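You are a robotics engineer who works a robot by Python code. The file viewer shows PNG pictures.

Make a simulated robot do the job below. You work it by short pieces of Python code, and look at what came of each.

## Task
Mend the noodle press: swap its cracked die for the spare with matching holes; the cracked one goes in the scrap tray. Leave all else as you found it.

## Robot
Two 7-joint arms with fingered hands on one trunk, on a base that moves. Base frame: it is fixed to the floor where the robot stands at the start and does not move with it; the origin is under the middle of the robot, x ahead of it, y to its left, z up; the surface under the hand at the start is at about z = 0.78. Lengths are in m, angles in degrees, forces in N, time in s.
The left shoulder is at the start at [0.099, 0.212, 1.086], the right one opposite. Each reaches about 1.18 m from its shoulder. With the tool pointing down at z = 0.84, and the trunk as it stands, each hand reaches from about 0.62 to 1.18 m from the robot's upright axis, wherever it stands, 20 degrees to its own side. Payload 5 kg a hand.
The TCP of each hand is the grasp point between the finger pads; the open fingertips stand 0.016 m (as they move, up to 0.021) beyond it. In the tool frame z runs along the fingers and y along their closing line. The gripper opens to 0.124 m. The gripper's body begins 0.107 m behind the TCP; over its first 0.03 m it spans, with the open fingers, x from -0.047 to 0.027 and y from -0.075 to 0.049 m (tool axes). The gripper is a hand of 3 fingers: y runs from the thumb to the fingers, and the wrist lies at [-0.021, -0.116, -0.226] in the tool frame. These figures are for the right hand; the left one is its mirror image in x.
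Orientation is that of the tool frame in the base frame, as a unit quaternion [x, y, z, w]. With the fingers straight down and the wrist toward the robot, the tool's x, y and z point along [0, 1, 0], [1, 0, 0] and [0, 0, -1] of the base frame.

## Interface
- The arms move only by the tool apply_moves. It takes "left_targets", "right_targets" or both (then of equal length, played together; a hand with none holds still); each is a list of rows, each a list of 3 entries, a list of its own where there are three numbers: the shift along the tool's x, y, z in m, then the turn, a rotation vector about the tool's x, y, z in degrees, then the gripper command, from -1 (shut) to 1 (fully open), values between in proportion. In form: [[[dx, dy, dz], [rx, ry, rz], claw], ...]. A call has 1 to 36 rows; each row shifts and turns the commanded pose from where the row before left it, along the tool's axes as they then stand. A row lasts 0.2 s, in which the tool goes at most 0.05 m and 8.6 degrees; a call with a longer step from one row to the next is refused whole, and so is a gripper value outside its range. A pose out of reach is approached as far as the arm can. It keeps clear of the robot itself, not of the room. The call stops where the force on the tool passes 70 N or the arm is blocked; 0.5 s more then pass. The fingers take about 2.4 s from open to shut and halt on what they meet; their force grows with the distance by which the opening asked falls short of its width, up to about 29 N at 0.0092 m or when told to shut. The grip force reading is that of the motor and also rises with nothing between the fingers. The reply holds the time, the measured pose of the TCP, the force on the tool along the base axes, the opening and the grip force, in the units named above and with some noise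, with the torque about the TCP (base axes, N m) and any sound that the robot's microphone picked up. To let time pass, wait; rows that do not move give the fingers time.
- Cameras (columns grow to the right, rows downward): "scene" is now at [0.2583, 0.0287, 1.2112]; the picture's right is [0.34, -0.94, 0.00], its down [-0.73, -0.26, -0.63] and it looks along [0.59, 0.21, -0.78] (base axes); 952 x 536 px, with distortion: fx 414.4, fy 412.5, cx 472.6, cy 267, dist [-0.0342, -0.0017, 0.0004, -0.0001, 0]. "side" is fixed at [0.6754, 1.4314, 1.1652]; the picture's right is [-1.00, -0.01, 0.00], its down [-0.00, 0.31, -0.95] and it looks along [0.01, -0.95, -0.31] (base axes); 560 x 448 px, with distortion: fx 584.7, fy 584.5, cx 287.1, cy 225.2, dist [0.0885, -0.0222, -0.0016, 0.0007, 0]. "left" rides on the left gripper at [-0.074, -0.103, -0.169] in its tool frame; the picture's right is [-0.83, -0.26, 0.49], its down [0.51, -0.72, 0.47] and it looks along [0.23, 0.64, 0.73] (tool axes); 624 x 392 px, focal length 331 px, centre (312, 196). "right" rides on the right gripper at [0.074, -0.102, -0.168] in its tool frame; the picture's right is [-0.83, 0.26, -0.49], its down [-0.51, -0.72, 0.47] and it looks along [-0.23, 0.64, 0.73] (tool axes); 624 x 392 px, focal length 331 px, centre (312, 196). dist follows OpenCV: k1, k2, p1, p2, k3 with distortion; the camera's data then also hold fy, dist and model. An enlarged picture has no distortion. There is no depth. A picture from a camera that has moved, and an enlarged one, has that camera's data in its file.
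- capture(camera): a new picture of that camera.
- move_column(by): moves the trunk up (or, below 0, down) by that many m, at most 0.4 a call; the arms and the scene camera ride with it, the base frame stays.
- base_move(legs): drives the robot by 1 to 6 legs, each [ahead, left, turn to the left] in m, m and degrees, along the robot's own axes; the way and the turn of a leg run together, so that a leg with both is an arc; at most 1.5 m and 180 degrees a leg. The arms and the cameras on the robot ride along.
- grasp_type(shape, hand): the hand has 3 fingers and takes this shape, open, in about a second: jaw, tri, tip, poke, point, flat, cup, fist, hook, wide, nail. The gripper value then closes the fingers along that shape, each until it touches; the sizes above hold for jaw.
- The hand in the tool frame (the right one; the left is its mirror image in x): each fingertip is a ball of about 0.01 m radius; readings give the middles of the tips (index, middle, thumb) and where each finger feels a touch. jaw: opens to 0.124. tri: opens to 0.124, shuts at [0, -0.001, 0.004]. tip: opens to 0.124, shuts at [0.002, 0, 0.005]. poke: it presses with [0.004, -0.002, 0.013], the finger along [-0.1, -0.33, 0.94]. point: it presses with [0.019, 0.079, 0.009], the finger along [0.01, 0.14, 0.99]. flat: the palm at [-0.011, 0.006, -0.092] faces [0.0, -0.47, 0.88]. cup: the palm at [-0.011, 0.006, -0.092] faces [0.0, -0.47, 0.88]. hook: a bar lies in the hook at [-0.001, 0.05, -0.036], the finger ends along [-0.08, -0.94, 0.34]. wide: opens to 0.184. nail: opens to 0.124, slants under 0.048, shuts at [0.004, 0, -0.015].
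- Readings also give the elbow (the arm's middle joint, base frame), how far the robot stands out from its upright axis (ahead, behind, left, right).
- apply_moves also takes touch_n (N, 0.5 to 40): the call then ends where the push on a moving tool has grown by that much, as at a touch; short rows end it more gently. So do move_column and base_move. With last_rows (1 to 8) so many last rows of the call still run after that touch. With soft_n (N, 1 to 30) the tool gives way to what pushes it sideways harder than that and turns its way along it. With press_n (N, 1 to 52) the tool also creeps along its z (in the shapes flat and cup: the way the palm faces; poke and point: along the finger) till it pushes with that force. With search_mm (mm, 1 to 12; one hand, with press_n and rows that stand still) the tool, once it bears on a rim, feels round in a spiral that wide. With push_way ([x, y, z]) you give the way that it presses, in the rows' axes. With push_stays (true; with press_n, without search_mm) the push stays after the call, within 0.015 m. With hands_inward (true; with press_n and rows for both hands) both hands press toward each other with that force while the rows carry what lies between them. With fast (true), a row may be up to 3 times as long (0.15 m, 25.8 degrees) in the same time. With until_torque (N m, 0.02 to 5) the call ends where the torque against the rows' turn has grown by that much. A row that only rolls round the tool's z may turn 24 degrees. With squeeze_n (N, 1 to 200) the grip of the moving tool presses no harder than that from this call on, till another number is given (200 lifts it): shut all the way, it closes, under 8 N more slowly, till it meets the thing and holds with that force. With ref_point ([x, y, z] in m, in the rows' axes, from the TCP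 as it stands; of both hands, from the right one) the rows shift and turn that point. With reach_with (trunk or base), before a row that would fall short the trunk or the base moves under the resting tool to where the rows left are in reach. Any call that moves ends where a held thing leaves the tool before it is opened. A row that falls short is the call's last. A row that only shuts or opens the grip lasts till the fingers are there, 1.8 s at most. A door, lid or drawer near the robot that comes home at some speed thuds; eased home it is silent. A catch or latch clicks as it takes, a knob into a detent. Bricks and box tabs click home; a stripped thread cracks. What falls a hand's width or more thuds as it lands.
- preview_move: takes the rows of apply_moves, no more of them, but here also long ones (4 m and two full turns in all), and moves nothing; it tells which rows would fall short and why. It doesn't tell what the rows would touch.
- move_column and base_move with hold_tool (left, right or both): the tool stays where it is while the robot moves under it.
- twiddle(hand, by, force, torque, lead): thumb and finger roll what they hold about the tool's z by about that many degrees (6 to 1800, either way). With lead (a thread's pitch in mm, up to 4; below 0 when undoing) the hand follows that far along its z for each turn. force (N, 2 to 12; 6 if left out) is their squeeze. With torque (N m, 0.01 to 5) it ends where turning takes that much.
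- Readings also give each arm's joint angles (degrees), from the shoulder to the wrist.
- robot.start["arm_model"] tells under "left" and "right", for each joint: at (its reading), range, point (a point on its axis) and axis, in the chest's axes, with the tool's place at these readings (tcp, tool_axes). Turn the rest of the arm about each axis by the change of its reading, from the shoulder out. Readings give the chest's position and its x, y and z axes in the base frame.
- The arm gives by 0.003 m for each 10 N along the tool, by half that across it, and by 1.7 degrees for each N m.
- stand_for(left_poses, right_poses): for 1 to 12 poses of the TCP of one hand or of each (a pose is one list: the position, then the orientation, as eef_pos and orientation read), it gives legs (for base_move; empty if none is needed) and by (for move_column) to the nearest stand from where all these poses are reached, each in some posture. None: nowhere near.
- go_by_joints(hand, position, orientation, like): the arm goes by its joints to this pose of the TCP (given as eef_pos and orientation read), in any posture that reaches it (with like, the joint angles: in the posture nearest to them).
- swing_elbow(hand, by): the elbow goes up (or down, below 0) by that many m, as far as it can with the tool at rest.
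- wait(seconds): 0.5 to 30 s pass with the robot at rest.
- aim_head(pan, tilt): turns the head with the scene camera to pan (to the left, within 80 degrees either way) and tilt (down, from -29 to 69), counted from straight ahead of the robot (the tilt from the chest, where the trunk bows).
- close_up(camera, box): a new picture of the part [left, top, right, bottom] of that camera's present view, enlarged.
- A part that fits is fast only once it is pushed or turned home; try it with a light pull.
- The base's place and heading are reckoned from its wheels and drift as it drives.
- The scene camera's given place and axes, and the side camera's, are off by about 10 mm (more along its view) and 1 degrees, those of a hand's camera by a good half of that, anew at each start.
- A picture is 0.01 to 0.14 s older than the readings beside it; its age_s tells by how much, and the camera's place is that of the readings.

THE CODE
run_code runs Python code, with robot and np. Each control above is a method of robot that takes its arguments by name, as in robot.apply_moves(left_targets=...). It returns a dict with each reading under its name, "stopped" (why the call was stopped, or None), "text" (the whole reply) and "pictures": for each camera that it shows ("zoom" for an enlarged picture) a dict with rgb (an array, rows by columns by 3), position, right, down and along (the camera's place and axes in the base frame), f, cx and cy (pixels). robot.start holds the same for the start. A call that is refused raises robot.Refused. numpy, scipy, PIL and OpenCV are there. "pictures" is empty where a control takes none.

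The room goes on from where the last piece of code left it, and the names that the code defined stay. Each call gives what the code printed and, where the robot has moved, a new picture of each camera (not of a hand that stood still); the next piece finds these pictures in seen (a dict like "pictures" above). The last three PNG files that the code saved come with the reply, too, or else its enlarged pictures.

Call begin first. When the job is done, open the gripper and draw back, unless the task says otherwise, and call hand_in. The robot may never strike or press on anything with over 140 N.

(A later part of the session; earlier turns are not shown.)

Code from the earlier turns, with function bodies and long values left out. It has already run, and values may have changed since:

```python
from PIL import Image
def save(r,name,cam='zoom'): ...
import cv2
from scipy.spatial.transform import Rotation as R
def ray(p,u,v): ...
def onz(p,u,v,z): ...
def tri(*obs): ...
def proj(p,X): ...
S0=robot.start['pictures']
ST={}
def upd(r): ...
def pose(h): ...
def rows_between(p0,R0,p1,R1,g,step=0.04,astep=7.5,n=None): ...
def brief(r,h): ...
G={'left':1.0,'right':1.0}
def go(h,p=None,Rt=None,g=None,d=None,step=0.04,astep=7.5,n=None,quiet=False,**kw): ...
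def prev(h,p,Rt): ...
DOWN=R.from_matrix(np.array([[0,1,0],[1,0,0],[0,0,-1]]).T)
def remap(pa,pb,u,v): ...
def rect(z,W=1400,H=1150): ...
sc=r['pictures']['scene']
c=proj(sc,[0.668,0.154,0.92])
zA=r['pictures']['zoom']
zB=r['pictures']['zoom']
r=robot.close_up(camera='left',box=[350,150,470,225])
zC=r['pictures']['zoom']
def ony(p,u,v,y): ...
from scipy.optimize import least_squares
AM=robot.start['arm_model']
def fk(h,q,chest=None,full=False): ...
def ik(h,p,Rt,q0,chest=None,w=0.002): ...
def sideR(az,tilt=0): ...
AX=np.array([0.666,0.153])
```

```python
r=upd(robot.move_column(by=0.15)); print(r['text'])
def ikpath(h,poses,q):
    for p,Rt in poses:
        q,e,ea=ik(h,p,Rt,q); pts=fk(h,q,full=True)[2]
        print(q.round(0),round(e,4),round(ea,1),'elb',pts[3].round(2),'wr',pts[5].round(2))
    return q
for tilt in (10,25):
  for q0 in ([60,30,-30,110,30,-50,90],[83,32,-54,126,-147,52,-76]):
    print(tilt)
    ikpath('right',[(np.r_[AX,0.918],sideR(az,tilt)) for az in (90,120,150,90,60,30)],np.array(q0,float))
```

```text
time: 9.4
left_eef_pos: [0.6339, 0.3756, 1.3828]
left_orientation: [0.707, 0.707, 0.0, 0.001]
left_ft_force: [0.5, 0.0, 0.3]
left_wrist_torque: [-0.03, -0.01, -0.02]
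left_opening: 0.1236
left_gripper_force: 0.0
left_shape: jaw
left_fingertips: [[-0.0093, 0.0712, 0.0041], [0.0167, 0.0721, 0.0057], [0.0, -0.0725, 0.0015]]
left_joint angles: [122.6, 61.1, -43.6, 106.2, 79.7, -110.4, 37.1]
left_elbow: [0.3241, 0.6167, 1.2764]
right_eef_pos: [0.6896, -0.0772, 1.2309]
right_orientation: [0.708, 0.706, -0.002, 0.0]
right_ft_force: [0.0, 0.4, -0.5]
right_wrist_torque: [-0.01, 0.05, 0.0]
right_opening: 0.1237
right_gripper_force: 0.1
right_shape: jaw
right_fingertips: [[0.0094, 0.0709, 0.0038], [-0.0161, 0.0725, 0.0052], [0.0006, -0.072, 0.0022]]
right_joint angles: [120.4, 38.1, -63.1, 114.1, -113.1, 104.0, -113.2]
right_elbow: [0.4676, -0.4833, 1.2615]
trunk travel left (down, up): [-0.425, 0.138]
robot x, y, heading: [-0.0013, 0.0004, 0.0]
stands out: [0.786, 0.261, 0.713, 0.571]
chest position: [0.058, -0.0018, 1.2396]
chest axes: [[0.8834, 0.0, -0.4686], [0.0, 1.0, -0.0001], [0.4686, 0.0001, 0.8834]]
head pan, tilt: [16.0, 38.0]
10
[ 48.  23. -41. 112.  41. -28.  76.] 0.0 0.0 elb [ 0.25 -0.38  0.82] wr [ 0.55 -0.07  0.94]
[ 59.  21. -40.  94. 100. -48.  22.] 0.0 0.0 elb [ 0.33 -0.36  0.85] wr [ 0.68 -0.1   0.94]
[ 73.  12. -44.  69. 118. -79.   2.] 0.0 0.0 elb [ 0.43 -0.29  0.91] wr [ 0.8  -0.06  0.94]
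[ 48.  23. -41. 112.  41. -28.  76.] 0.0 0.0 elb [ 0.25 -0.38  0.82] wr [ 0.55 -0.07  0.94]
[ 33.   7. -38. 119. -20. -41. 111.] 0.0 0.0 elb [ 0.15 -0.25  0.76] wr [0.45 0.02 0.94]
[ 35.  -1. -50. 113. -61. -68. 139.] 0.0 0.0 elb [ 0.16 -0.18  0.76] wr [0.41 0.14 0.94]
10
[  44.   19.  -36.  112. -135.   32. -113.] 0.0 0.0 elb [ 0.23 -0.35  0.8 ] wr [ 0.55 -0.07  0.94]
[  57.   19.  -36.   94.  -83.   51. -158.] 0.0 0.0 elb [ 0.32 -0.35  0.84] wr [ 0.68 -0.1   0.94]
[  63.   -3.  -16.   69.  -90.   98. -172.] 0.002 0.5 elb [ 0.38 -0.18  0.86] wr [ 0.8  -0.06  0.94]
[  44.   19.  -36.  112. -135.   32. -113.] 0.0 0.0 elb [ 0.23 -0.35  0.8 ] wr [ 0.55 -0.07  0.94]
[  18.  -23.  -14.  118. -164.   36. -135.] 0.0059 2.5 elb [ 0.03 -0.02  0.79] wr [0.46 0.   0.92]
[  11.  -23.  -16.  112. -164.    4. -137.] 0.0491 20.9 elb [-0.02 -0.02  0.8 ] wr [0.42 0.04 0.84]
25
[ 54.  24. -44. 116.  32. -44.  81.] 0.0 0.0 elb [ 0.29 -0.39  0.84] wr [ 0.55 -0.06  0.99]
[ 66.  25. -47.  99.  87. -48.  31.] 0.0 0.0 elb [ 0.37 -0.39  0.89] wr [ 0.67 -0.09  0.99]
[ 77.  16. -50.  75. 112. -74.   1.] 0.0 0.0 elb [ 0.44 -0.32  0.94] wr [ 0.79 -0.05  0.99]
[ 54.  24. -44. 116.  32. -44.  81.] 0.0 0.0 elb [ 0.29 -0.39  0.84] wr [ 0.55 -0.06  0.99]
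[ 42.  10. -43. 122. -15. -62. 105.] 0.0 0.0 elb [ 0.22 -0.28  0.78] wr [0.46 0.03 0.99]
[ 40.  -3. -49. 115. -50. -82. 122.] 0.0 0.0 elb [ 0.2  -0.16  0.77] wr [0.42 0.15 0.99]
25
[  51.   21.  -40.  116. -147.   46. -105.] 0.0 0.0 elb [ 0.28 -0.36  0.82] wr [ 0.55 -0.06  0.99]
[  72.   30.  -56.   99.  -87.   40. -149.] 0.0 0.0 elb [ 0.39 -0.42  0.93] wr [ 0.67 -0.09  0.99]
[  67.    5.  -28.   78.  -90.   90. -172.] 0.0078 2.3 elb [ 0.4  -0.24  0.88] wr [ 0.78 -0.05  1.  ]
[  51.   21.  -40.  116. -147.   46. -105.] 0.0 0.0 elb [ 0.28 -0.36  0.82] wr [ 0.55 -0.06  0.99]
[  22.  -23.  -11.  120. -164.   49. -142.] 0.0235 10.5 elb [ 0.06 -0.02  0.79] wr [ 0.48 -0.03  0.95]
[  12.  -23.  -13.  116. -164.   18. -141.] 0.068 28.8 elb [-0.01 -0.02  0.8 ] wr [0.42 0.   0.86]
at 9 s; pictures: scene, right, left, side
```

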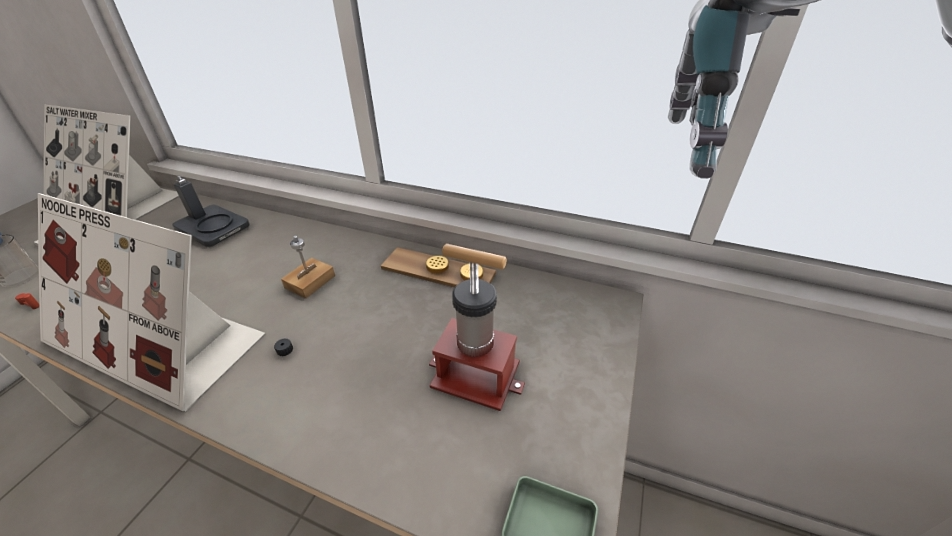

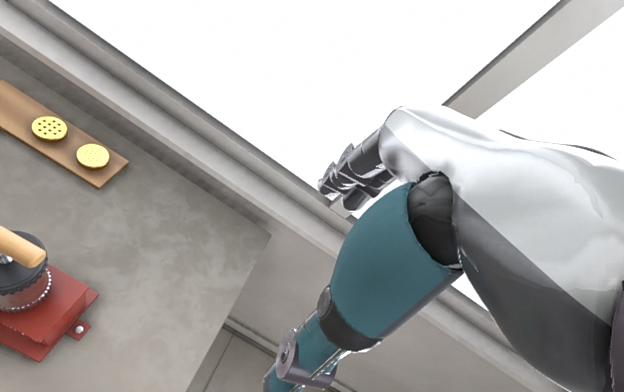

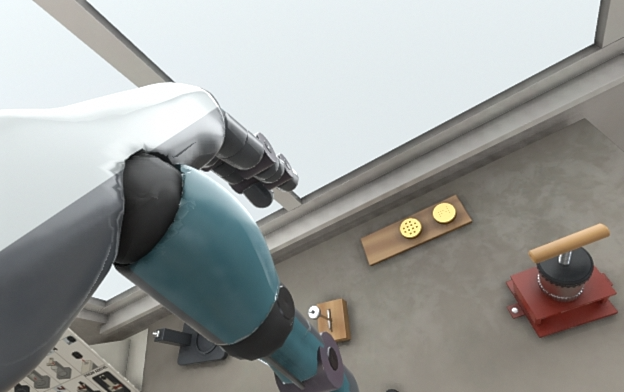

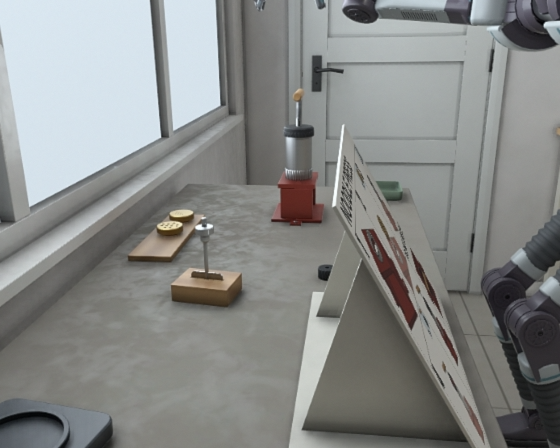

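```python
def downR(yaw=0,pitch=0,roll=0):
    return R.from_euler('z',yaw,degrees=True)*R.from_euler('y',-pitch,degrees=True)*R.from_euler('x',roll,degrees=True)*DOWN
def snap(cam):
    r=robot.capture(camera=cam); return r['pictures'][cam]
LV=[]
Lposes=[([0.66,0.33,1.20],downR(0)),([0.66,0.27,1.13],downR(-20)),([0.72,0.25,1.13],downR(-45)),([0.74,0.30,1.13],downR(-65)),([0.68,0.33,1.08],downR(-35,15)),([0.64,0.32,1.10],downR(-5,15)),([0.70,0.33,1.10],downR(-25,0,-15)),([0.76,0.33,1.08],downR(-20,0,0))]
ikpath('left',Lposes,np.array(ST['left_joint angles']))
```

```text
[122.  71. -68. 119.  76. -87.  47.] 0.0 0.0 elb [0.26 0.65 1.26] wr [0.54 0.35 1.43]
[111.  69. -65. 122.  78. -76.  33.] 0.0 0.0 elb [0.28 0.65 1.22] wr [0.56 0.33 1.36]
[109.  61. -63. 107.  92. -72.  -0.] 0.0 0.0 elb [0.33 0.61 1.21] wr [0.65 0.35 1.36]
[109.  60. -62.  94. 106. -78. -31.] 0.0 0.0 elb [0.34 0.61 1.21] wr [0.71 0.41 1.36]
[ 76.  78. -38. 118.  86. -51.   2.] 0.0 0.0 elb [0.19 0.67 1.17] wr [0.55 0.45 1.27]
[ 92.  81. -54. 134.  55. -66.  53.] 0.0 0.0 elb [0.18 0.68 1.2 ] wr [0.47 0.36 1.29]
[ 98.  71. -55. 107.  95. -68.  13.] 0.0 0.0 elb [0.25 0.65 1.19] wr [0.63 0.45 1.31]
[105.  65. -65. 106.  76. -70.  20.] 0.0 0.0 elb [0.3  0.63 1.19] wr [0.66 0.39 1.31]
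at 9 s; pictures: none, as the robot has not moved
```

```python
for p,Rt in Lposes:
    r=go('left',p,Rt)
    upd(robot.wait(seconds=0.5))
    pic=snap('left'); LV.append(dict(pic=pic,pose=pose('left')))
def sheet(ims,cols,name):
    h,w=ims[0].shape[:2]; rows=(len(ims)+cols-1)//cols
    o=np.zeros((rows*h,cols*w,3),np.uint8)
    for i,im in enumerate(ims): o[i//cols*h:i//cols*h+im.shape[0],i%cols*w:i%cols*w+im.shape[1]]=im
    Image.fromarray(o).save(name)
sheet([v['pic']['rgb'] for v in LV],3,'a.png')
```

```text
t 10.9 stop None left [0.6572, 0.3307, 1.2012] [0.707, 0.708, 0.0, -0.001] F [-0.3, -0.6, -0.4] T [-0.03, 0.0, 0.0] op 0.1236 gf 0.1 elb [0.2817, 0.6446, 1.2219] j [110.4, 68.1, -53.9, 119.5, 73.7, -92.2, 45.9]
t 12.4 stop None left [0.6627, 0.2679, 1.128] [0.82, 0.573, 0.001, -0.001] F [-0.7, -0.2, 0.3] T [0.0, 0.02, 0.0] op 0.1236 gf 0.1 elb [0.289, 0.6409, 1.1929] j [102.7, 66.6, -54.7, 121.3, 76.0, -79.9, 31.7]
t 14.2 stop None left [0.7184, 0.2509, 1.1309] [0.924, 0.383, -0.002, 0.002] F [0.1, 0.6, 0.0] T [0.04, -0.01, 0.03] op 0.1236 gf 0.1 elb [0.343, 0.6107, 1.1771] j [102.1, 59.0, -53.2, 106.8, 88.9, -77.1, -0.1]
t 15.8 stop None left [0.7392, 0.3023, 1.129] [0.977, 0.213, 0.002, -0.003] F [-0.3, 0.4, -0.5] T [-0.02, 0.0, 0.0] op 0.1236 gf 0.1 elb [0.3487, 0.5969, 1.1737] j [101.3, 57.2, -51.2, 94.3, 101.2, -83.3, -29.9]
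t 18.2 stop None left [0.6797, 0.3277, 1.0829] [0.879, 0.459, 0.059, 0.116] F [-0.2, 0.1, 0.7] T [0.01, 0.01, -0.02] op 0.1236 gf 0.0 elb [0.1865, 0.6763, 1.185] j [84.3, 79.1, -48.0, 118.3, 86.9, -48.8, 2.7]
t 20.7 stop None left [0.6391, 0.3218, 1.0977] [0.731, 0.67, 0.091, 0.097] F [0.4, 0.7, -0.5] T [-0.02, 0.03, -0.02] op 0.1236 gf 0.1 elb [0.1821, 0.6825, 1.1971] j [90.6, 80.4, -51.3, 134.1, 55.1, -66.3, 52.2]
t 22.7 stop None left [0.6993, 0.33, 1.0996] [0.837, 0.532, -0.111, 0.07] F [-0.4, 0.7, 0.6] T [-0.01, 0.02, -0.03] op 0.1236 gf 0.2 elb [0.2583, 0.6487, 1.1666] j [94.1, 69.6, -49.4, 106.5, 94.2, -70.5, 13.4]
t 24.2 stop None left [0.7597, 0.33, 1.0796] [0.819, 0.573, -0.003, -0.001] F [0.5, 0.2, -0.2] T [0.0, 0.0, 0.03] op 0.1236 gf 0.1 elb [0.311, 0.6226, 1.1627] j [98.9, 63.0, -55.1, 105.2, 74.5, -74.1, 18.7]
at 25 s; pictures: scene, left, side, a.png
```

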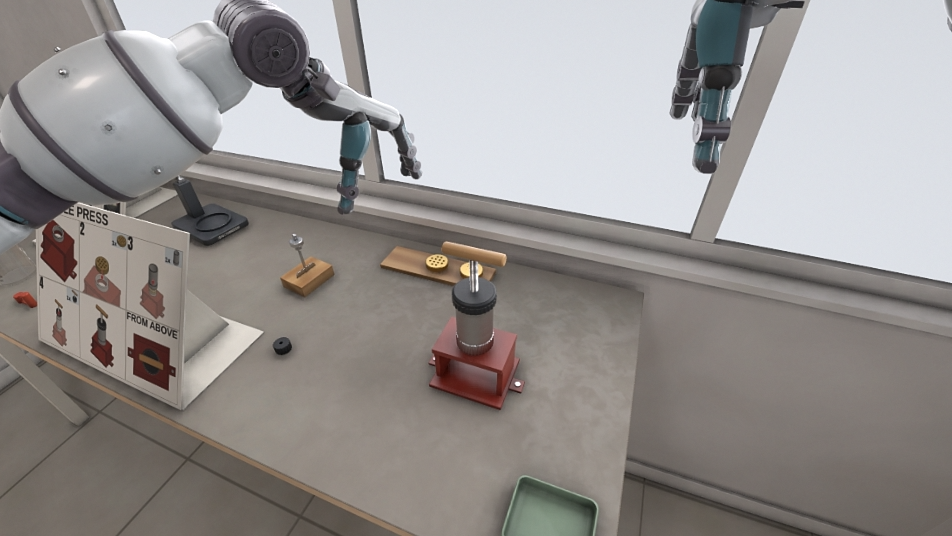

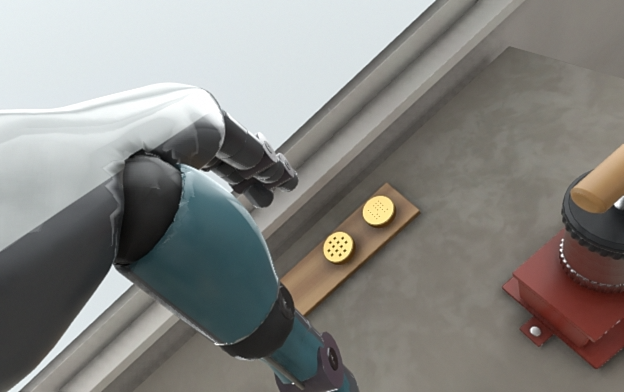

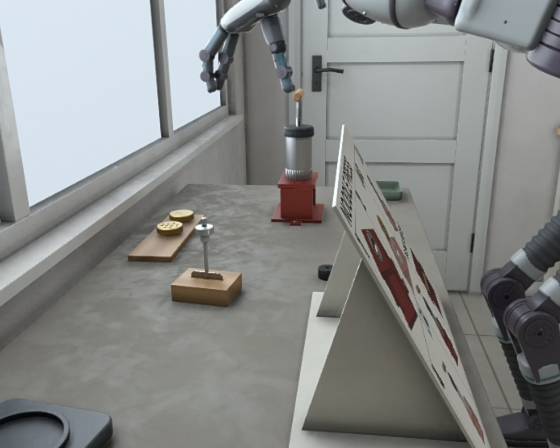

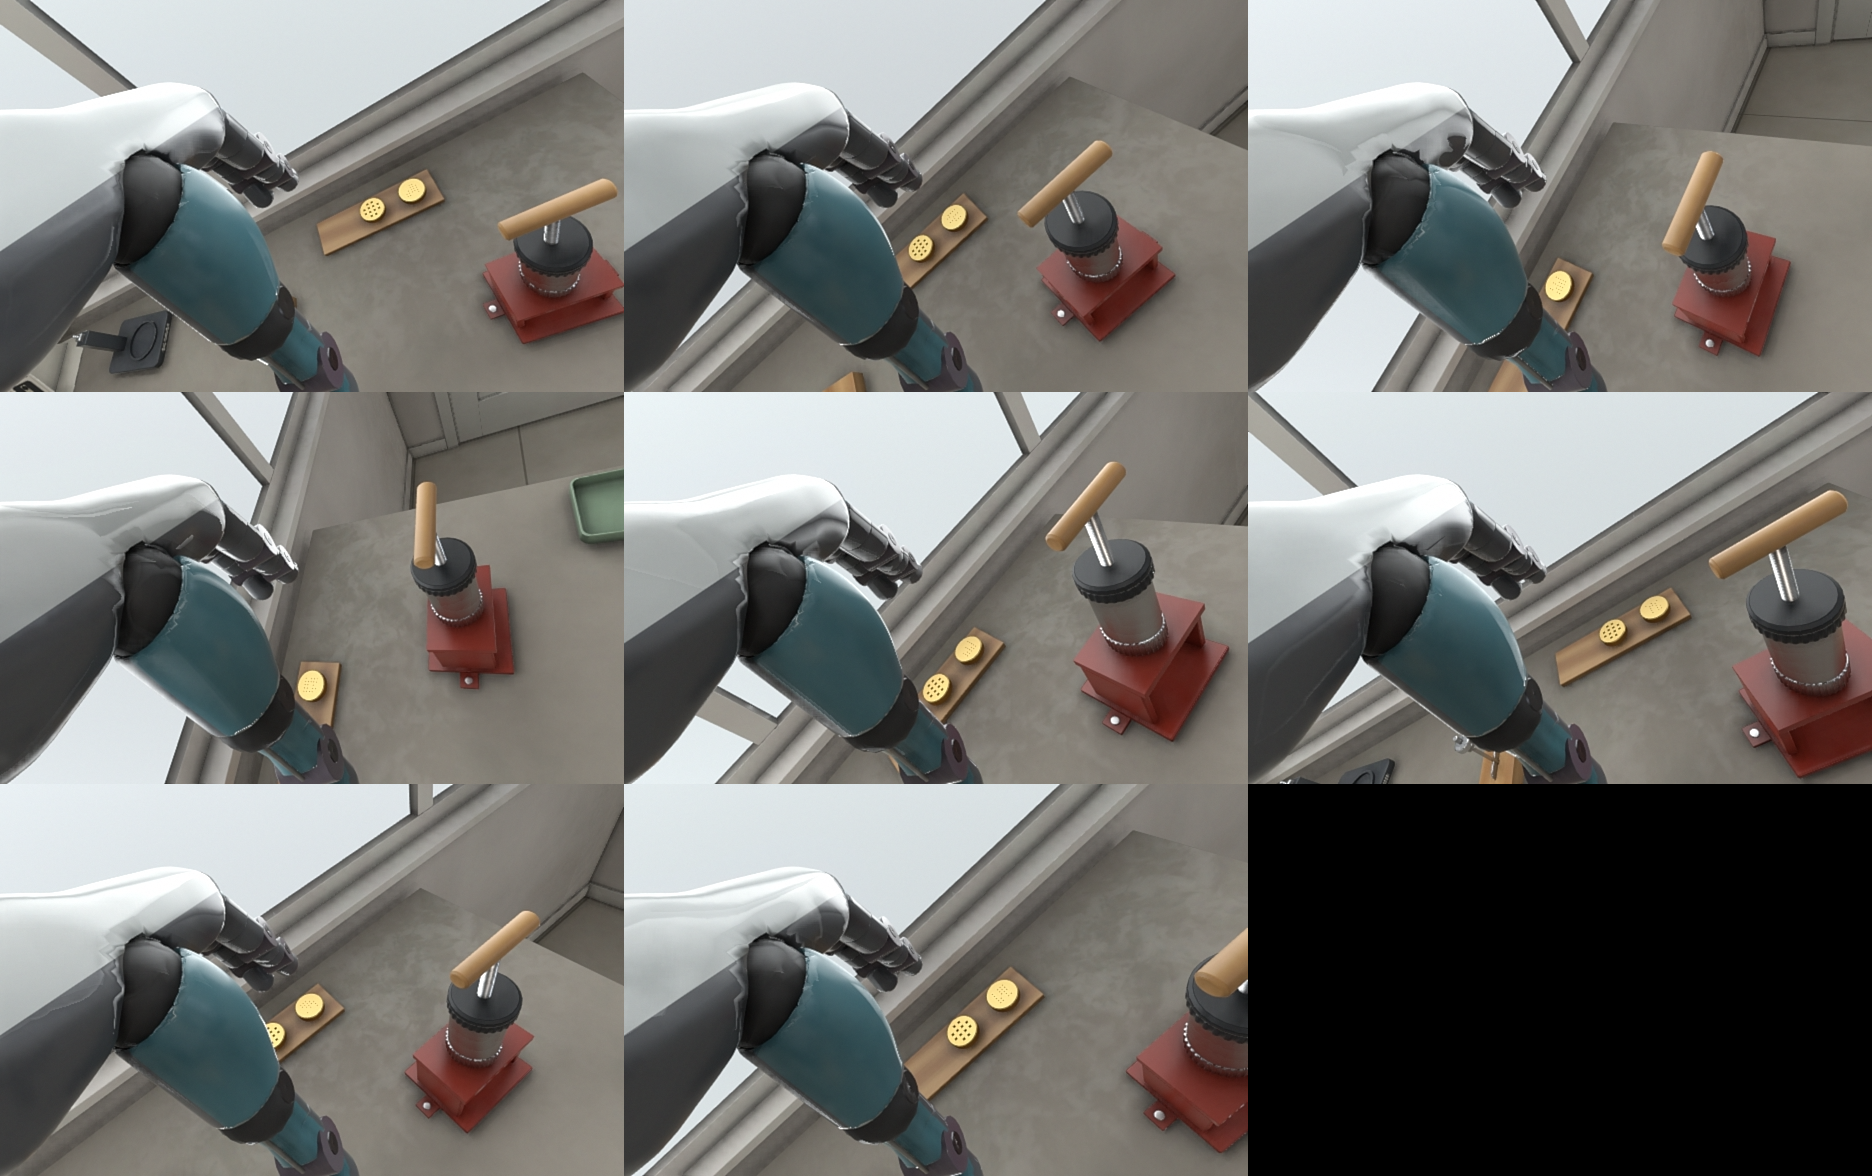

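```python
from scipy import ndimage as ndi
def blob(im,mask,u,v,rad=8):
    lab,n=ndi.label(mask); 
    sub=lab[max(0,int(v)-rad):int(v)+rad+1,max(0,int(u)-rad):int(u)+rad+1]; ids=sub[sub>0]
    if len(ids)==0: return None
    m=ndi.binary_fill_holes(lab==np.bincount(ids).argmax()); ys,xs=np.nonzero(m)
    return xs.mean(),ys.mean(),m
man={ 'boltL':[(492,309),(437,313),(461,343),(468,288),(490,328),(506,341),(427,321),(535,331)],
 'die2':[(411,189),(329,216),(311,285),(311,293),(344,257),(406,215),(309,221),(378,210)],
 'die1':[(372,209),(296,247),None,None,(312,296),(364,239),None,(338,246)],
 'corner':[(583,73),(445,77),(363,123),(314,137),None,(582,92),(421,104),(510,46)]}
obs=[]
for i,v in enumerate(LV):
    im=v['pic']['rgb'].astype(float)
    for n in man:
        c=man[n][i]
        if c is None: continue
        if n=='boltL': b=blob(im,im[...,2]>125,*c,rad=3)
        elif n=='corner': b=c
        else: b=blob(im,(im[...,1]>180)&(im[...,0]>215),*c)
        obs.append((i,n,b[0],b[1])); print(i,n,np.round(b[:2],1),b[2].sum() if len(b)>2 else '')
def corr(p,c):
    A=np.array([p['right'],p['down'],p['along']]).T
    U,_,Vt=np.linalg.svd(A);A=U@Vt
    B=A@R.from_rotvec(c[3:6]).as_matrix()
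    q=dict(p); q['position']=np.array(p['position'])+A@c[:3]; q['right'],q['down'],q['along']=B.T
    return q
def ba(views,obs,fixed={},wts={}):
    names=sorted({o[1] for o in obs}-set(fixed))
    X0=[tri(*[(views[i]['pic'],u,v) for i,m,u,v in obs if m==n])[0] for n in names]
    def f(x):
        c=x[:6]; P={n:x[6+3*k:9+3*k] for k,n in enumerate(names)}; P.update(fixed)
        ps=[corr(v['pic'],c) for v in views]
        res=[(proj(ps[i],P[n])-[u+0.5,v+0.5])*wts.get(n,1) for i,n,u,v in obs]
        return np.r_[np.concatenate(res),c[:3]/0.005*0.4,c[3:]/0.01*0.4]
    x0=np.r_[np.zeros(6),np.concatenate(X0) if X0 else []]
    s=least_squares(f,x0,x_scale=0.01)
    cov=np.linalg.inv(s.jac.T@s.jac)*0.4**2
    print('rms0',np.sqrt(np.mean(f(x0)[:-6]**2)),'rms',np.sqrt(np.mean(s.fun[:-6]**2)),'c',s.x[:3],np.degrees(s.x[3:6]),'sd',np.sqrt(np.diag(cov))[:6])
    P={n:s.x[6+3*k:9+3*k] for k,n in enumerate(names)}
    for k,n in enumerate(names): print(n,P[n],np.sqrt(np.diag(cov))[6+3*k:9+3*k])
    return s.x[:6],P
cL,PL=ba(LV,obs,wts={'corner':0.5}); obsL=obs
```

```text
0 boltL [492.2 308. ] 40
0 die2 [411.  189.5] 433
0 die1 [371.6 208.7] 391
0 corner [583  73] 
1 boltL [436.3 313.1] 43
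1 die2 [329.  216.6] 420
1 die1 [295.8 247.3] 409
1 corner [445  77] 
2 boltL [460.8 342.9] 39
2 die2 [309.7 285. ] 551
2 corner [363 123] 
3 boltL [466.8 288.5] 20
3 die2 [310.2 292.9] 571
3 corner [314 137] 
4 boltL [490.2 327.9] 53
4 die2 [343.6 256.4] 439
4 die1 [311.3 295.3] 493
5 boltL [505.7 340.3] 65
5 die2 [405.5 215. ] 430
5 die1 [363.6 238.5] 394
5 corner [582  92] 
6 boltL [425.9 321.2] 32
6 die2 [308.6 221.1] 485
6 corner [421 104] 
7 boltL [533.8 330.2] 52
7 die2 [377.6 209.6] 658
7 die1 [337.3 246.3] 644
7 corner [510  46] 
rms0 0.8652392324440011 rms 0.43224379404482643 c [0.0036 0.0026 0.0052] [0.3289 0.3648 0.1726] sd [0.0016 0.0018 0.0013 0.0026 0.0026 0.0026]
boltL [0.6803 0.229  0.7878] [0.0005 0.0005 0.0012]
corner [ 0.9737 -0.1361  0.7778] [0.0034 0.0035 0.0039]
die1 [0.928  0.3183 0.8067] [0.0019 0.0009 0.0022]
die2 [0.9204 0.2342 0.8075] [0.0014 0.0008 0.0018]
at 25 s; pictures: none, as the robot has not moved
```

```python
def projN(p,X):
    d=np.array(X)-np.array(p['position']); c=d@np.array([p['right'],p['down'],p['along']]).T
    f=p['f']; fy=p.get('fy',f)
    if p.get('dist') is not None:
        K=np.array([[f,0,p['cx']],[0,fy,p['cy']],[0,0,1]])
        return cv2.projectPoints(c.reshape(-1,1,3),np.zeros(3),np.zeros(3),K,np.array(p['dist'],float))[0][:,0]-0.5
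    return np.c_[p['cx']+f*c[:,0]/c[:,2],p['cy']+fy*c[:,1]/c[:,2]]-0.5
def circ(c,r,n=72):
    a=np.linspace(0,2*np.pi,n,endpoint=False); return np.c_[c[0]+r*np.cos(a),c[1]+r*np.sin(a),np.full(n,c[2])]
def overlay(p,curves,center,half=70,k=4,col=(0,255,0)):
    c=projN(p,[center])[0]; x0,y0=int(c[0]-half),int(c[1]-half)
    M=np.float32([[k,0,-k*x0],[0,k,-k*y0]])
    im=cv2.warpAffine(p['rgb'],M,(2*half*k,2*half*k),flags=cv2.INTER_CUBIC)
    for X in curves:
        for u,v in projN(p,X): cv2.circle(im,(int(round((u-x0)*k)),int(round((v-y0)*k))),1,col,-1)
    return im
def edgefit(pics,model,x0,iters=(5,3,2,1.5),scale=1,prior=None):
    # model(x,p)-> list of Nx3 polylines
    x=np.array(x0,float)
    for rad in iters:
        data=[]
        for p in pics:
            g=cv2.GaussianBlur(p['rgb'].astype(np.float32),(0,0),0.6*scale)
            for ci,X in enumerate(model(x,p)):
                U=projN(p,X); T=np.gradient(U,axis=0); T/=np.linalg.norm(T,axis=1)[:,None]+1e-9; N=np.c_[-T[:,1],T[:,0]]
                s=np.linspace(-rad*scale,rad*scale,41); Q=U[:,None]+s[None,:,None]*N[:,None]
                ok=(Q[...,0].min(1)>1)&(Q[...,0].max(1)<g.shape[1]-2)&(Q[...,1].min(1)>1)&(Q[...,1].max(1)<g.shape[0]-2)
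                V=np.stack([ndi.map_coordinates(g[...,ch],[Q[...,1],Q[...,0]],order=3,mode='nearest') for ch in range(3)],-1)
                D=np.linalg.norm(np.gradient(V,s,axis=1),axis=-1); j=D.argmax(1); ok&=(j>0)&(j<40)&(D.max(1)>6/scale)
                data.append((p,ci,ok,Q[np.arange(len(j)),j],N))
        def f(x):
            out=[];last=None
            for p,ci,ok,Q,N in data:
                if p is not last: M=model(x,p); last=p
                out.append((((projN(p,M[ci])-Q)*N).sum(1))[ok]/scale)
            if prior is not None: out.append(prior(x))
            return np.concatenate(out)
        s_=least_squares(f,x,loss='cauchy',f_scale=0.5,x_scale=0.01); x=s_.x
    print('fit',x,'med',np.median(np.abs(s_.fun)).round(2),'n',len(s_.fun))
    return x
def arc(c,r,p,a0,a1,n=30):
    # angle 0 = away from the camera
    b=np.arctan2(c[1]-p['position'][1],c[0]-p['position'][0]); a=b+np.radians(np.linspace(a0,a1,n))
    return np.c_[c[0]+r*np.cos(a),c[1]+r*np.sin(a),np.full(n,c[2])]
picsL=[corr(v['pic'],cL) for v in LV]
def capm(x,p): return [arc([x[0],x[1],x[2]],x[3],p,-85,85),arc([x[0],x[1],x[4]],x[5],p,110,250)]
xc=edgefit(picsL[:7],capm,[0.671,0.151,0.977,0.032,0.960,0.033],iters=(6,4,2,1.5))
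sheet([overlay(p,capm(xc,p)+[arc([xc[0],xc[1],0.882],0.031,p,110,250),arc([xc[0],xc[1],0.863],0.031,p,110,250)],[xc[0],xc[1],0.94],half=75,k=3) for p in picsL[:8]],4,'a.png')
```

```text
fit [0.6729 0.1529 0.9754 0.0327 0.961  0.0324] med 0.48 n 332
at 25 s; pictures: a.png
```

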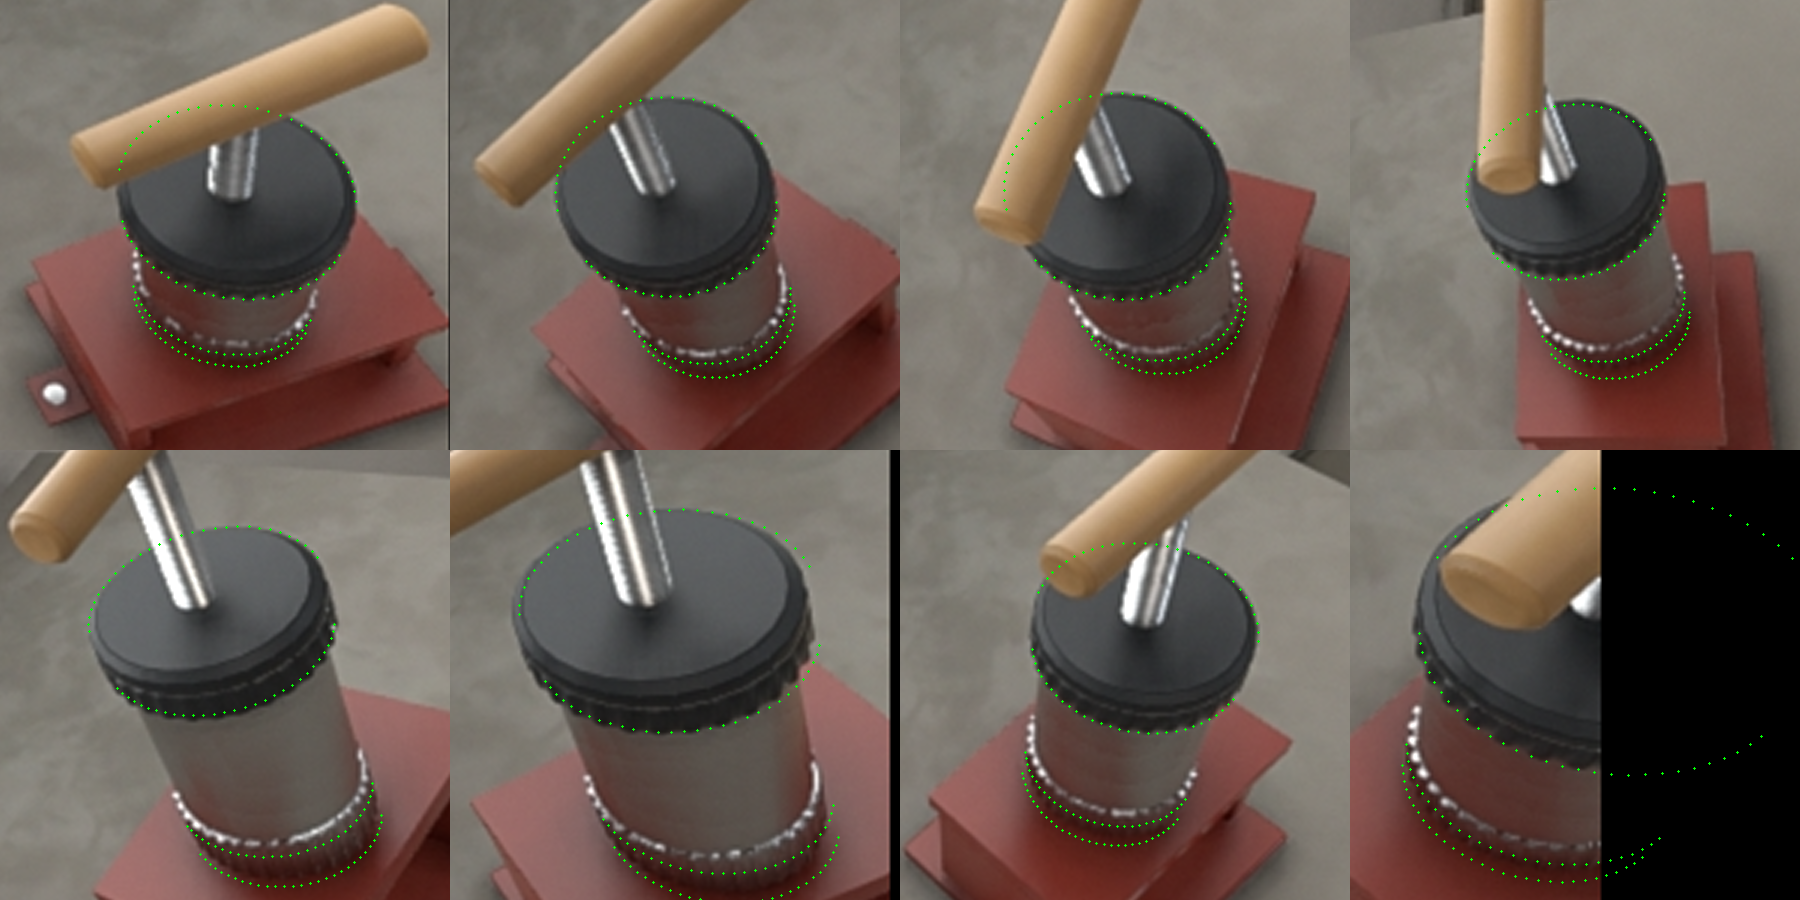

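```python
def warp(p,c,X):
    q=corr(p,c); B=np.array([q['right'],q['down'],q['along']]); A=np.array([p['right'],p['down'],p['along']])
    return np.array(p['position'])+((X-q['position'])@B.T)@np.linalg.inv(A).T
namesL=sorted(PL)
def jm(x,p): return [warp(p,x[6:12],X) for X in capm(x,p)]
def pr(x):
    ps=[corr(v['pic'],x[6:12]) for v in LV]; P={n:x[12+3*k:15+3*k] for k,n in enumerate(namesL)}
    return np.r_[np.concatenate([(proj(ps[i],P[n])-[u+0.5,v+0.5])*(0.5 if n=='corner' else 1.0) for i,n,u,v in obsL for _ in range(4)]),x[6:9]/0.005*0.5,x[9:12]/0.01*0.5]
xj=edgefit([v['pic'] for v in LV[:7]],jm,np.r_[xc,cL,np.concatenate([PL[n] for n in namesL])],iters=(4,3,2),prior=pr)
cL2=xj[6:12]; print(cL2[:3],np.degrees(cL2[3:]))
picsL=[corr(v['pic'],cL2) for v in LV]
xc=xj[:6]
sheet([overlay(p,capm(xc,p)+[arc([xc[0],xc[1],0.884],0.030,p,110,250),arc([xc[0],xc[1],0.865],0.030,p,110,250)],[xc[0],xc[1],0.94],half=75,k=3) for p in picsL[:8]],4,'a.png')
```

```text
fit [ 0.6719  0.1537  0.9748  0.0329  0.9613  0.0325  0.0079  0.0025  0.0027
  0.0023 -0.0051  0.0041  0.679   0.231   0.7895  0.9741 -0.1313  0.7775
  0.9285  0.3218  0.8061  0.92    0.2373  0.8083] med 0.39 n 591
[0.0079 0.0025 0.0027] [ 0.1333 -0.2918  0.2361]
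at 25 s; pictures: a.png
```

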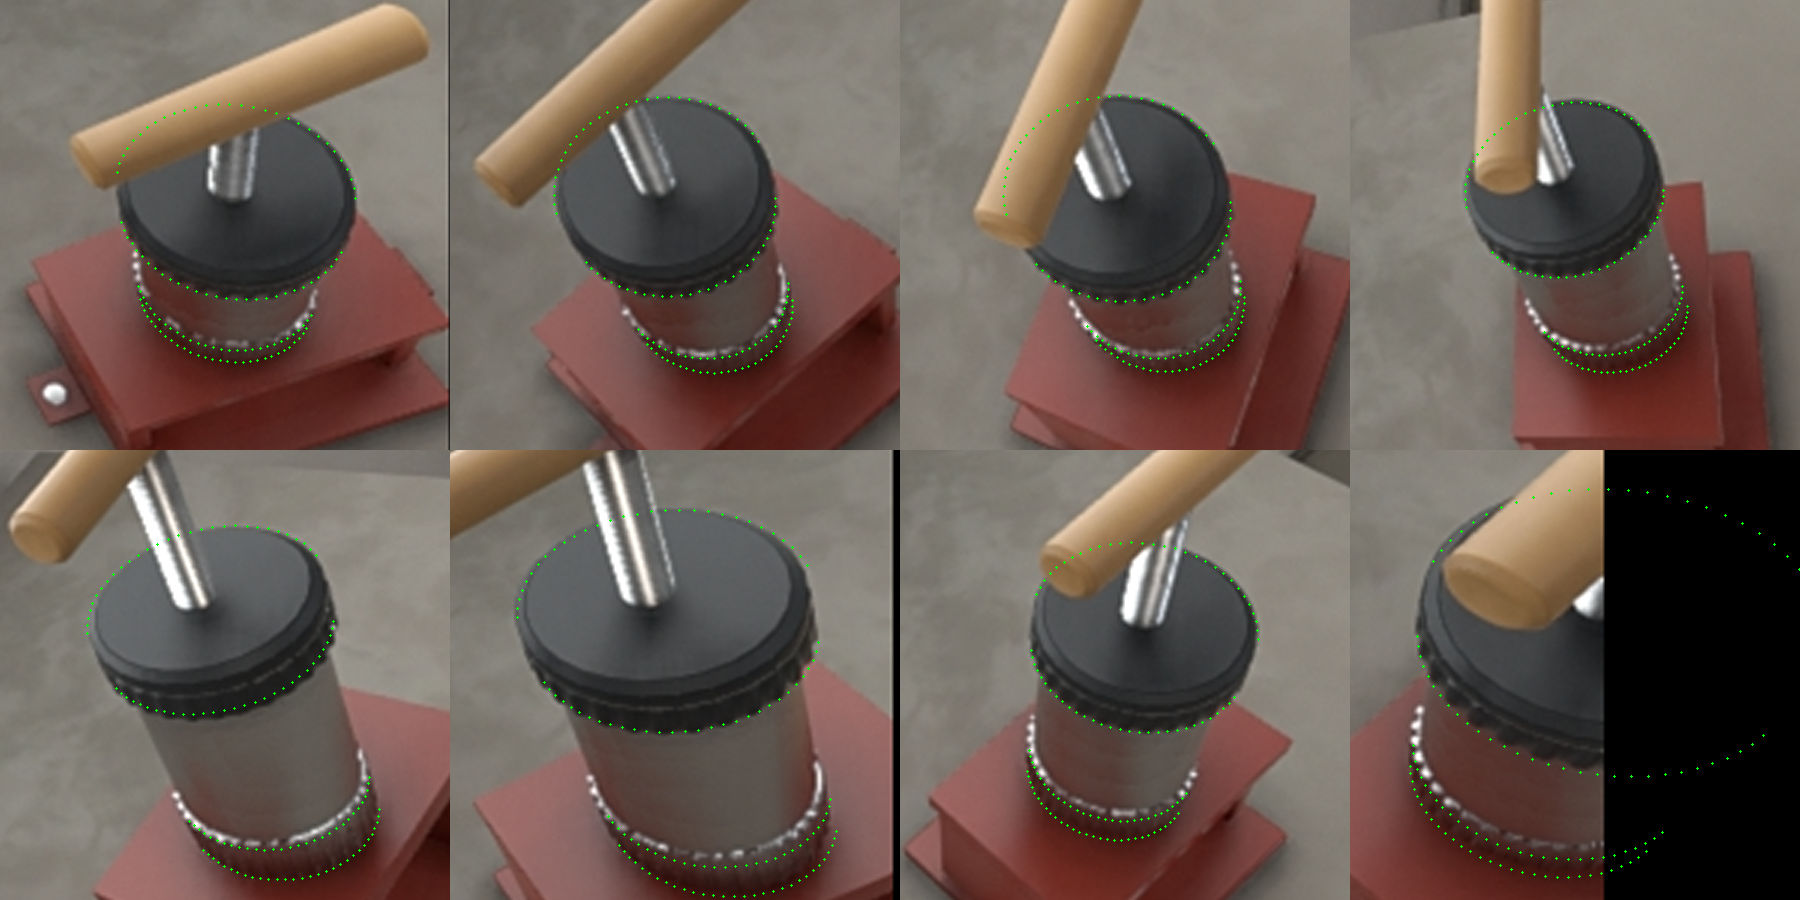

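```python
AX=np.array([0.672,0.1535])
go('left',[0.70,0.37,1.10],downR(-35,15))
go('right',[0.66,-0.25,1.20],DOWN)
TILT=15
pt=np.array([0.66,-0.15,1.10]); Rt=sideR(90,TILT)
q,e,ea=ik('right',pt,Rt,np.array([60,40,-50,116,32,-44,81.])); print(q,e,ea,fk('right',q,full=True)[2][3])
q0=np.array(ST['right_joint angles'])
for s in np.linspace(0,1,9):
    P,A,pts=fk('right',q0+(q-q0)*s,full=True); print(P.round(2),pts[3].round(2),pts[5].round(2))
```

```text
t 25.8 stop None left [0.7003, 0.3705, 1.1004] [0.879, 0.458, 0.063, 0.115] F [0.1, -0.3, -0.2] T [-0.02, -0.02, 0.01] op 0.1237 gf 0.1 elb [0.1867, 0.6767, 1.1852] j [87.8, 79.4, -48.1, 112.7, 93.0, -51.1, -4.6]
t 27.3 stop None right [0.659, -0.2492, 1.2011] [0.706, 0.708, 0.0, 0.001] F [-0.1, -0.5, -0.5] T [-0.06, 0.02, -0.01] op 0.1237 gf 0.0 elb [0.3335, -0.6145, 1.2447] j [117.7, 61.0, -61.8, 121.6, -107.6, 94.3, -124.5]
[ 48.8129  57.7883 -16.943  122.6884  89.5668 -35.3407  59.5311] 6.18485302171445e-06 0.00023123976120085699 [ 0.1993 -0.6104  0.9924]
[ 0.66 -0.25  1.2 ] [ 0.33 -0.61  1.24] [ 0.54 -0.27  1.43]
[ 0.6  -0.12  1.2 ] [ 0.33 -0.61  1.21] [ 0.55 -0.28  1.39]
[ 0.55 -0.05  1.27] [ 0.33 -0.61  1.17] [ 0.56 -0.29  1.36]
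[ 0.57 -0.04  1.35] [ 0.32 -0.61  1.13] [ 0.57 -0.3   1.32]
[ 0.63 -0.08  1.39] [ 0.31 -0.61  1.1 ] [ 0.57 -0.31  1.29]
[ 0.7  -0.13  1.35] [ 0.29 -0.61  1.07] [ 0.57 -0.32  1.25]
[ 0.74 -0.16  1.26] [ 0.26 -0.61  1.04] [ 0.56 -0.34  1.21]
[ 0.72 -0.16  1.16] [ 0.23 -0.61  1.01] [ 0.56 -0.36  1.17]
[ 0.66 -0.15  1.1 ] [ 0.2  -0.61  0.99] [ 0.54 -0.37  1.14]
at 27 s; pictures: scene, right, left, side
```

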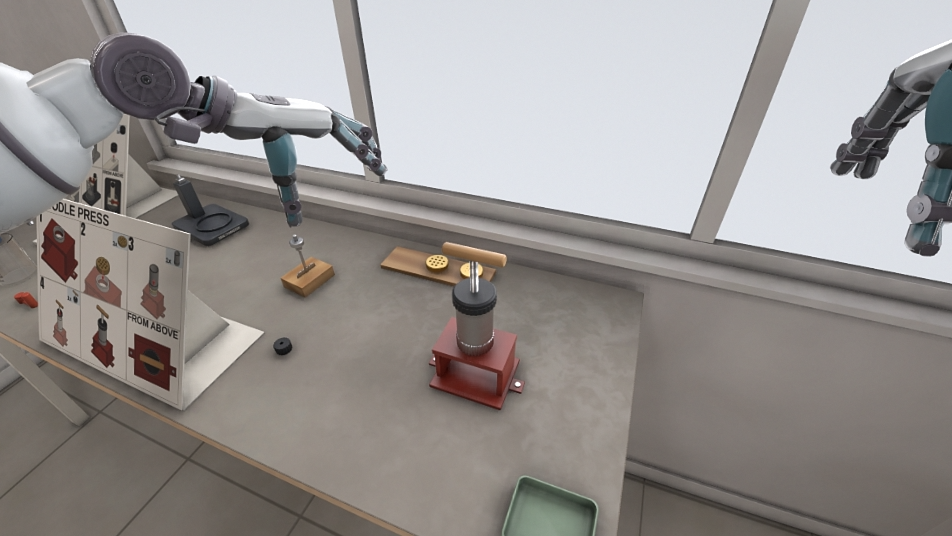

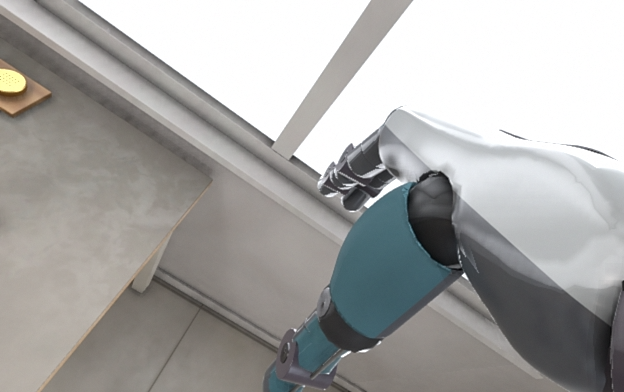

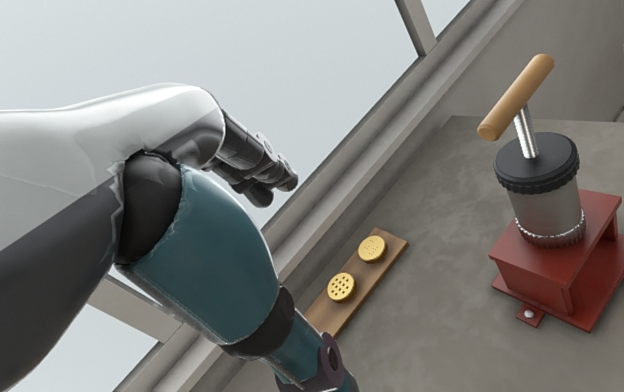

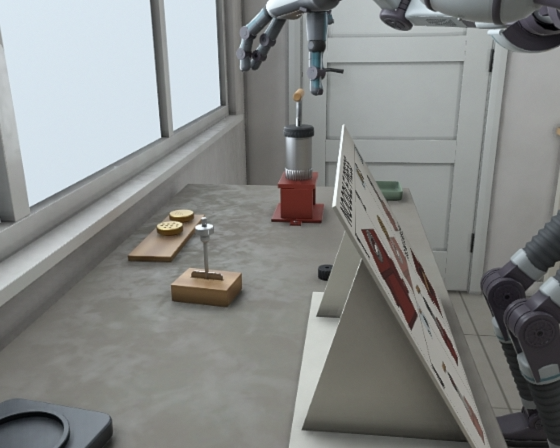

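```python
try:
    r=upd(robot.go_by_joints(hand='right',position=list(map(float,pt)),orientation=list(map(float,Rt.as_quat())),like=list(map(float,q)))); brief(r,'right')
    r=go('right',[0.672,0.0,0.965],sideR(90,TILT))
except robot.Refused as e: print('refused',e)
```

```text
t 33.6 stop None right [0.6597, -0.1507, 1.1004] [0.562, 0.56, 0.431, -0.43] F [-0.4, -0.2, 0.2] T [0.01, 0.0, 0.0] op 0.1238 gf 0.1 elb [0.2068, -0.6615, 1.1193] j [71.6, 72.7, -48.8, 122.9, 101.3, -16.9, 56.4]
t 35.3 stop None right [0.6729, 0.0016, 0.9648] [0.56, 0.561, 0.43, -0.431] F [0.1, -0.6, 0.2] T [0.01, -0.04, 0.0] op 0.1238 gf 0.0 elb [0.2718, -0.5588, 0.9609] j [60.9, 49.8, -49.6, 118.7, 52.4, -20.1, 85.2]
at 35 s; pictures: scene, right, side
```

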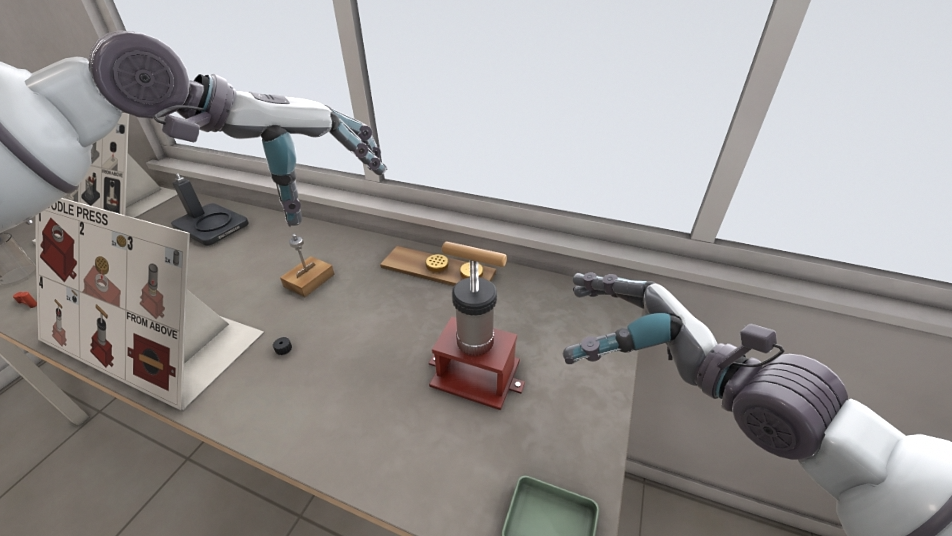

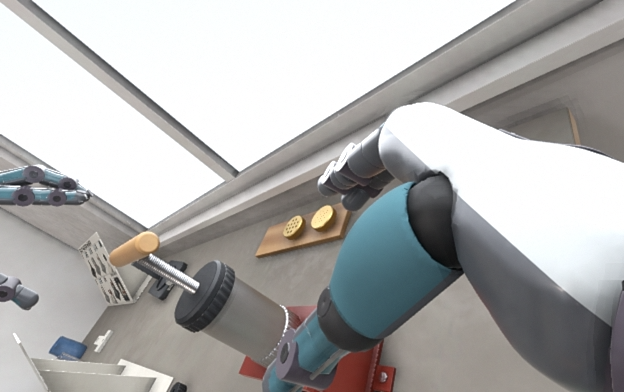

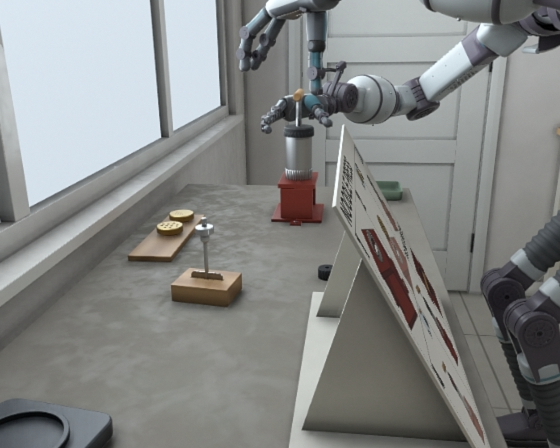

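```python
def grip(h,g,n=1,**kw):
    G[h]=g
    r=upd(robot.apply_moves(**{h+'_targets':[[[0,0,0],[0,0,0],g]]*n},**kw)); return r
def gw(w): return -1+2*w/0.124
for w in (0.08,0.058,0.05):
    r=grip('right',gw(w),3); print(w,r['right_opening'],r['right_fingertips'],r['right_gripper_force'])
r=grip('right',gw(0.10),3); print(r['text'])
```

```text
0.08 0.0794 [[0.0072, 0.0485, 0.0049], [-0.015, 0.0486, 0.0047], [-0.0002, -0.0513, 0.0041]] 0.1
0.058 0.0579 [[0.0081, 0.0376, 0.0048], [-0.0158, 0.0384, 0.0055], [0.0, -0.0399, 0.0022]] 0.0
0.05 0.0501 [[0.0081, 0.0344, 0.0056], [-0.0156, 0.0346, 0.0048], [-0.0001, -0.0354, 0.0024]] 0.1
time: 41.4
left_eef_pos: [0.7007, 0.3711, 1.1006]
left_orientation: [0.879, 0.458, 0.059, 0.116]
left_ft_force: [0.2, 0.1, -0.2]
left_mean force: [0.01, -0.2, -0.05]
left_wrist_torque: [0.01, 0.0, 0.03]
left_opening: 0.1237
left_gripper_force: 0.0
left_shape: jaw
left_fingertips: [[-0.0093, 0.0712, 0.0041], [0.0167, 0.0721, 0.0057], [0.0, -0.0725, 0.0015]]
left_joint angles: [88.2, 79.4, -48.5, 112.5, 93.3, -51.1, -4.7]
left_elbow: [0.1837, 0.676, 1.1898]
right_eef_pos: [0.6726, 0.0011, 0.9652]
right_orientation: [0.561, 0.561, 0.43, -0.431]
right_ft_force: [0.0, 0.2, 0.3]
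right_mean force: [-0.12, 0.13, 0.17]
right_wrist_torque: [0.01, 0.0, 0.02]
right_opening: 0.0991
right_gripper_force: 0.1
right_shape: jaw
right_fingertips: [[0.0076, 0.0582, 0.0053], [-0.0165, 0.0591, 0.0044], [-0.0017, -0.0615, 0.0044]]
right_joint angles: [60.8, 49.8, -49.4, 118.8, 52.3, -20.2, 85.3]
right_elbow: [0.273, -0.561, 0.9589]
right joints allow a turn about the tool's z of: [170.0, -360.0]
trunk travel left (down, up): [-0.421, 0.143]
robot x, y, heading: [-0.0014, 0.0004, 0.0]
stands out: [0.787, 0.263, 0.762, 0.653]
chest position: [0.0569, -0.0, 1.2356]
chest axes: [[0.881, 0.0, -0.4731], [0.0, 1.0, 0.0], [0.4731, 0.0, 0.881]]
head pan, tilt: [16.0, 38.0]
at 41 s; pictures: scene, right, side
```

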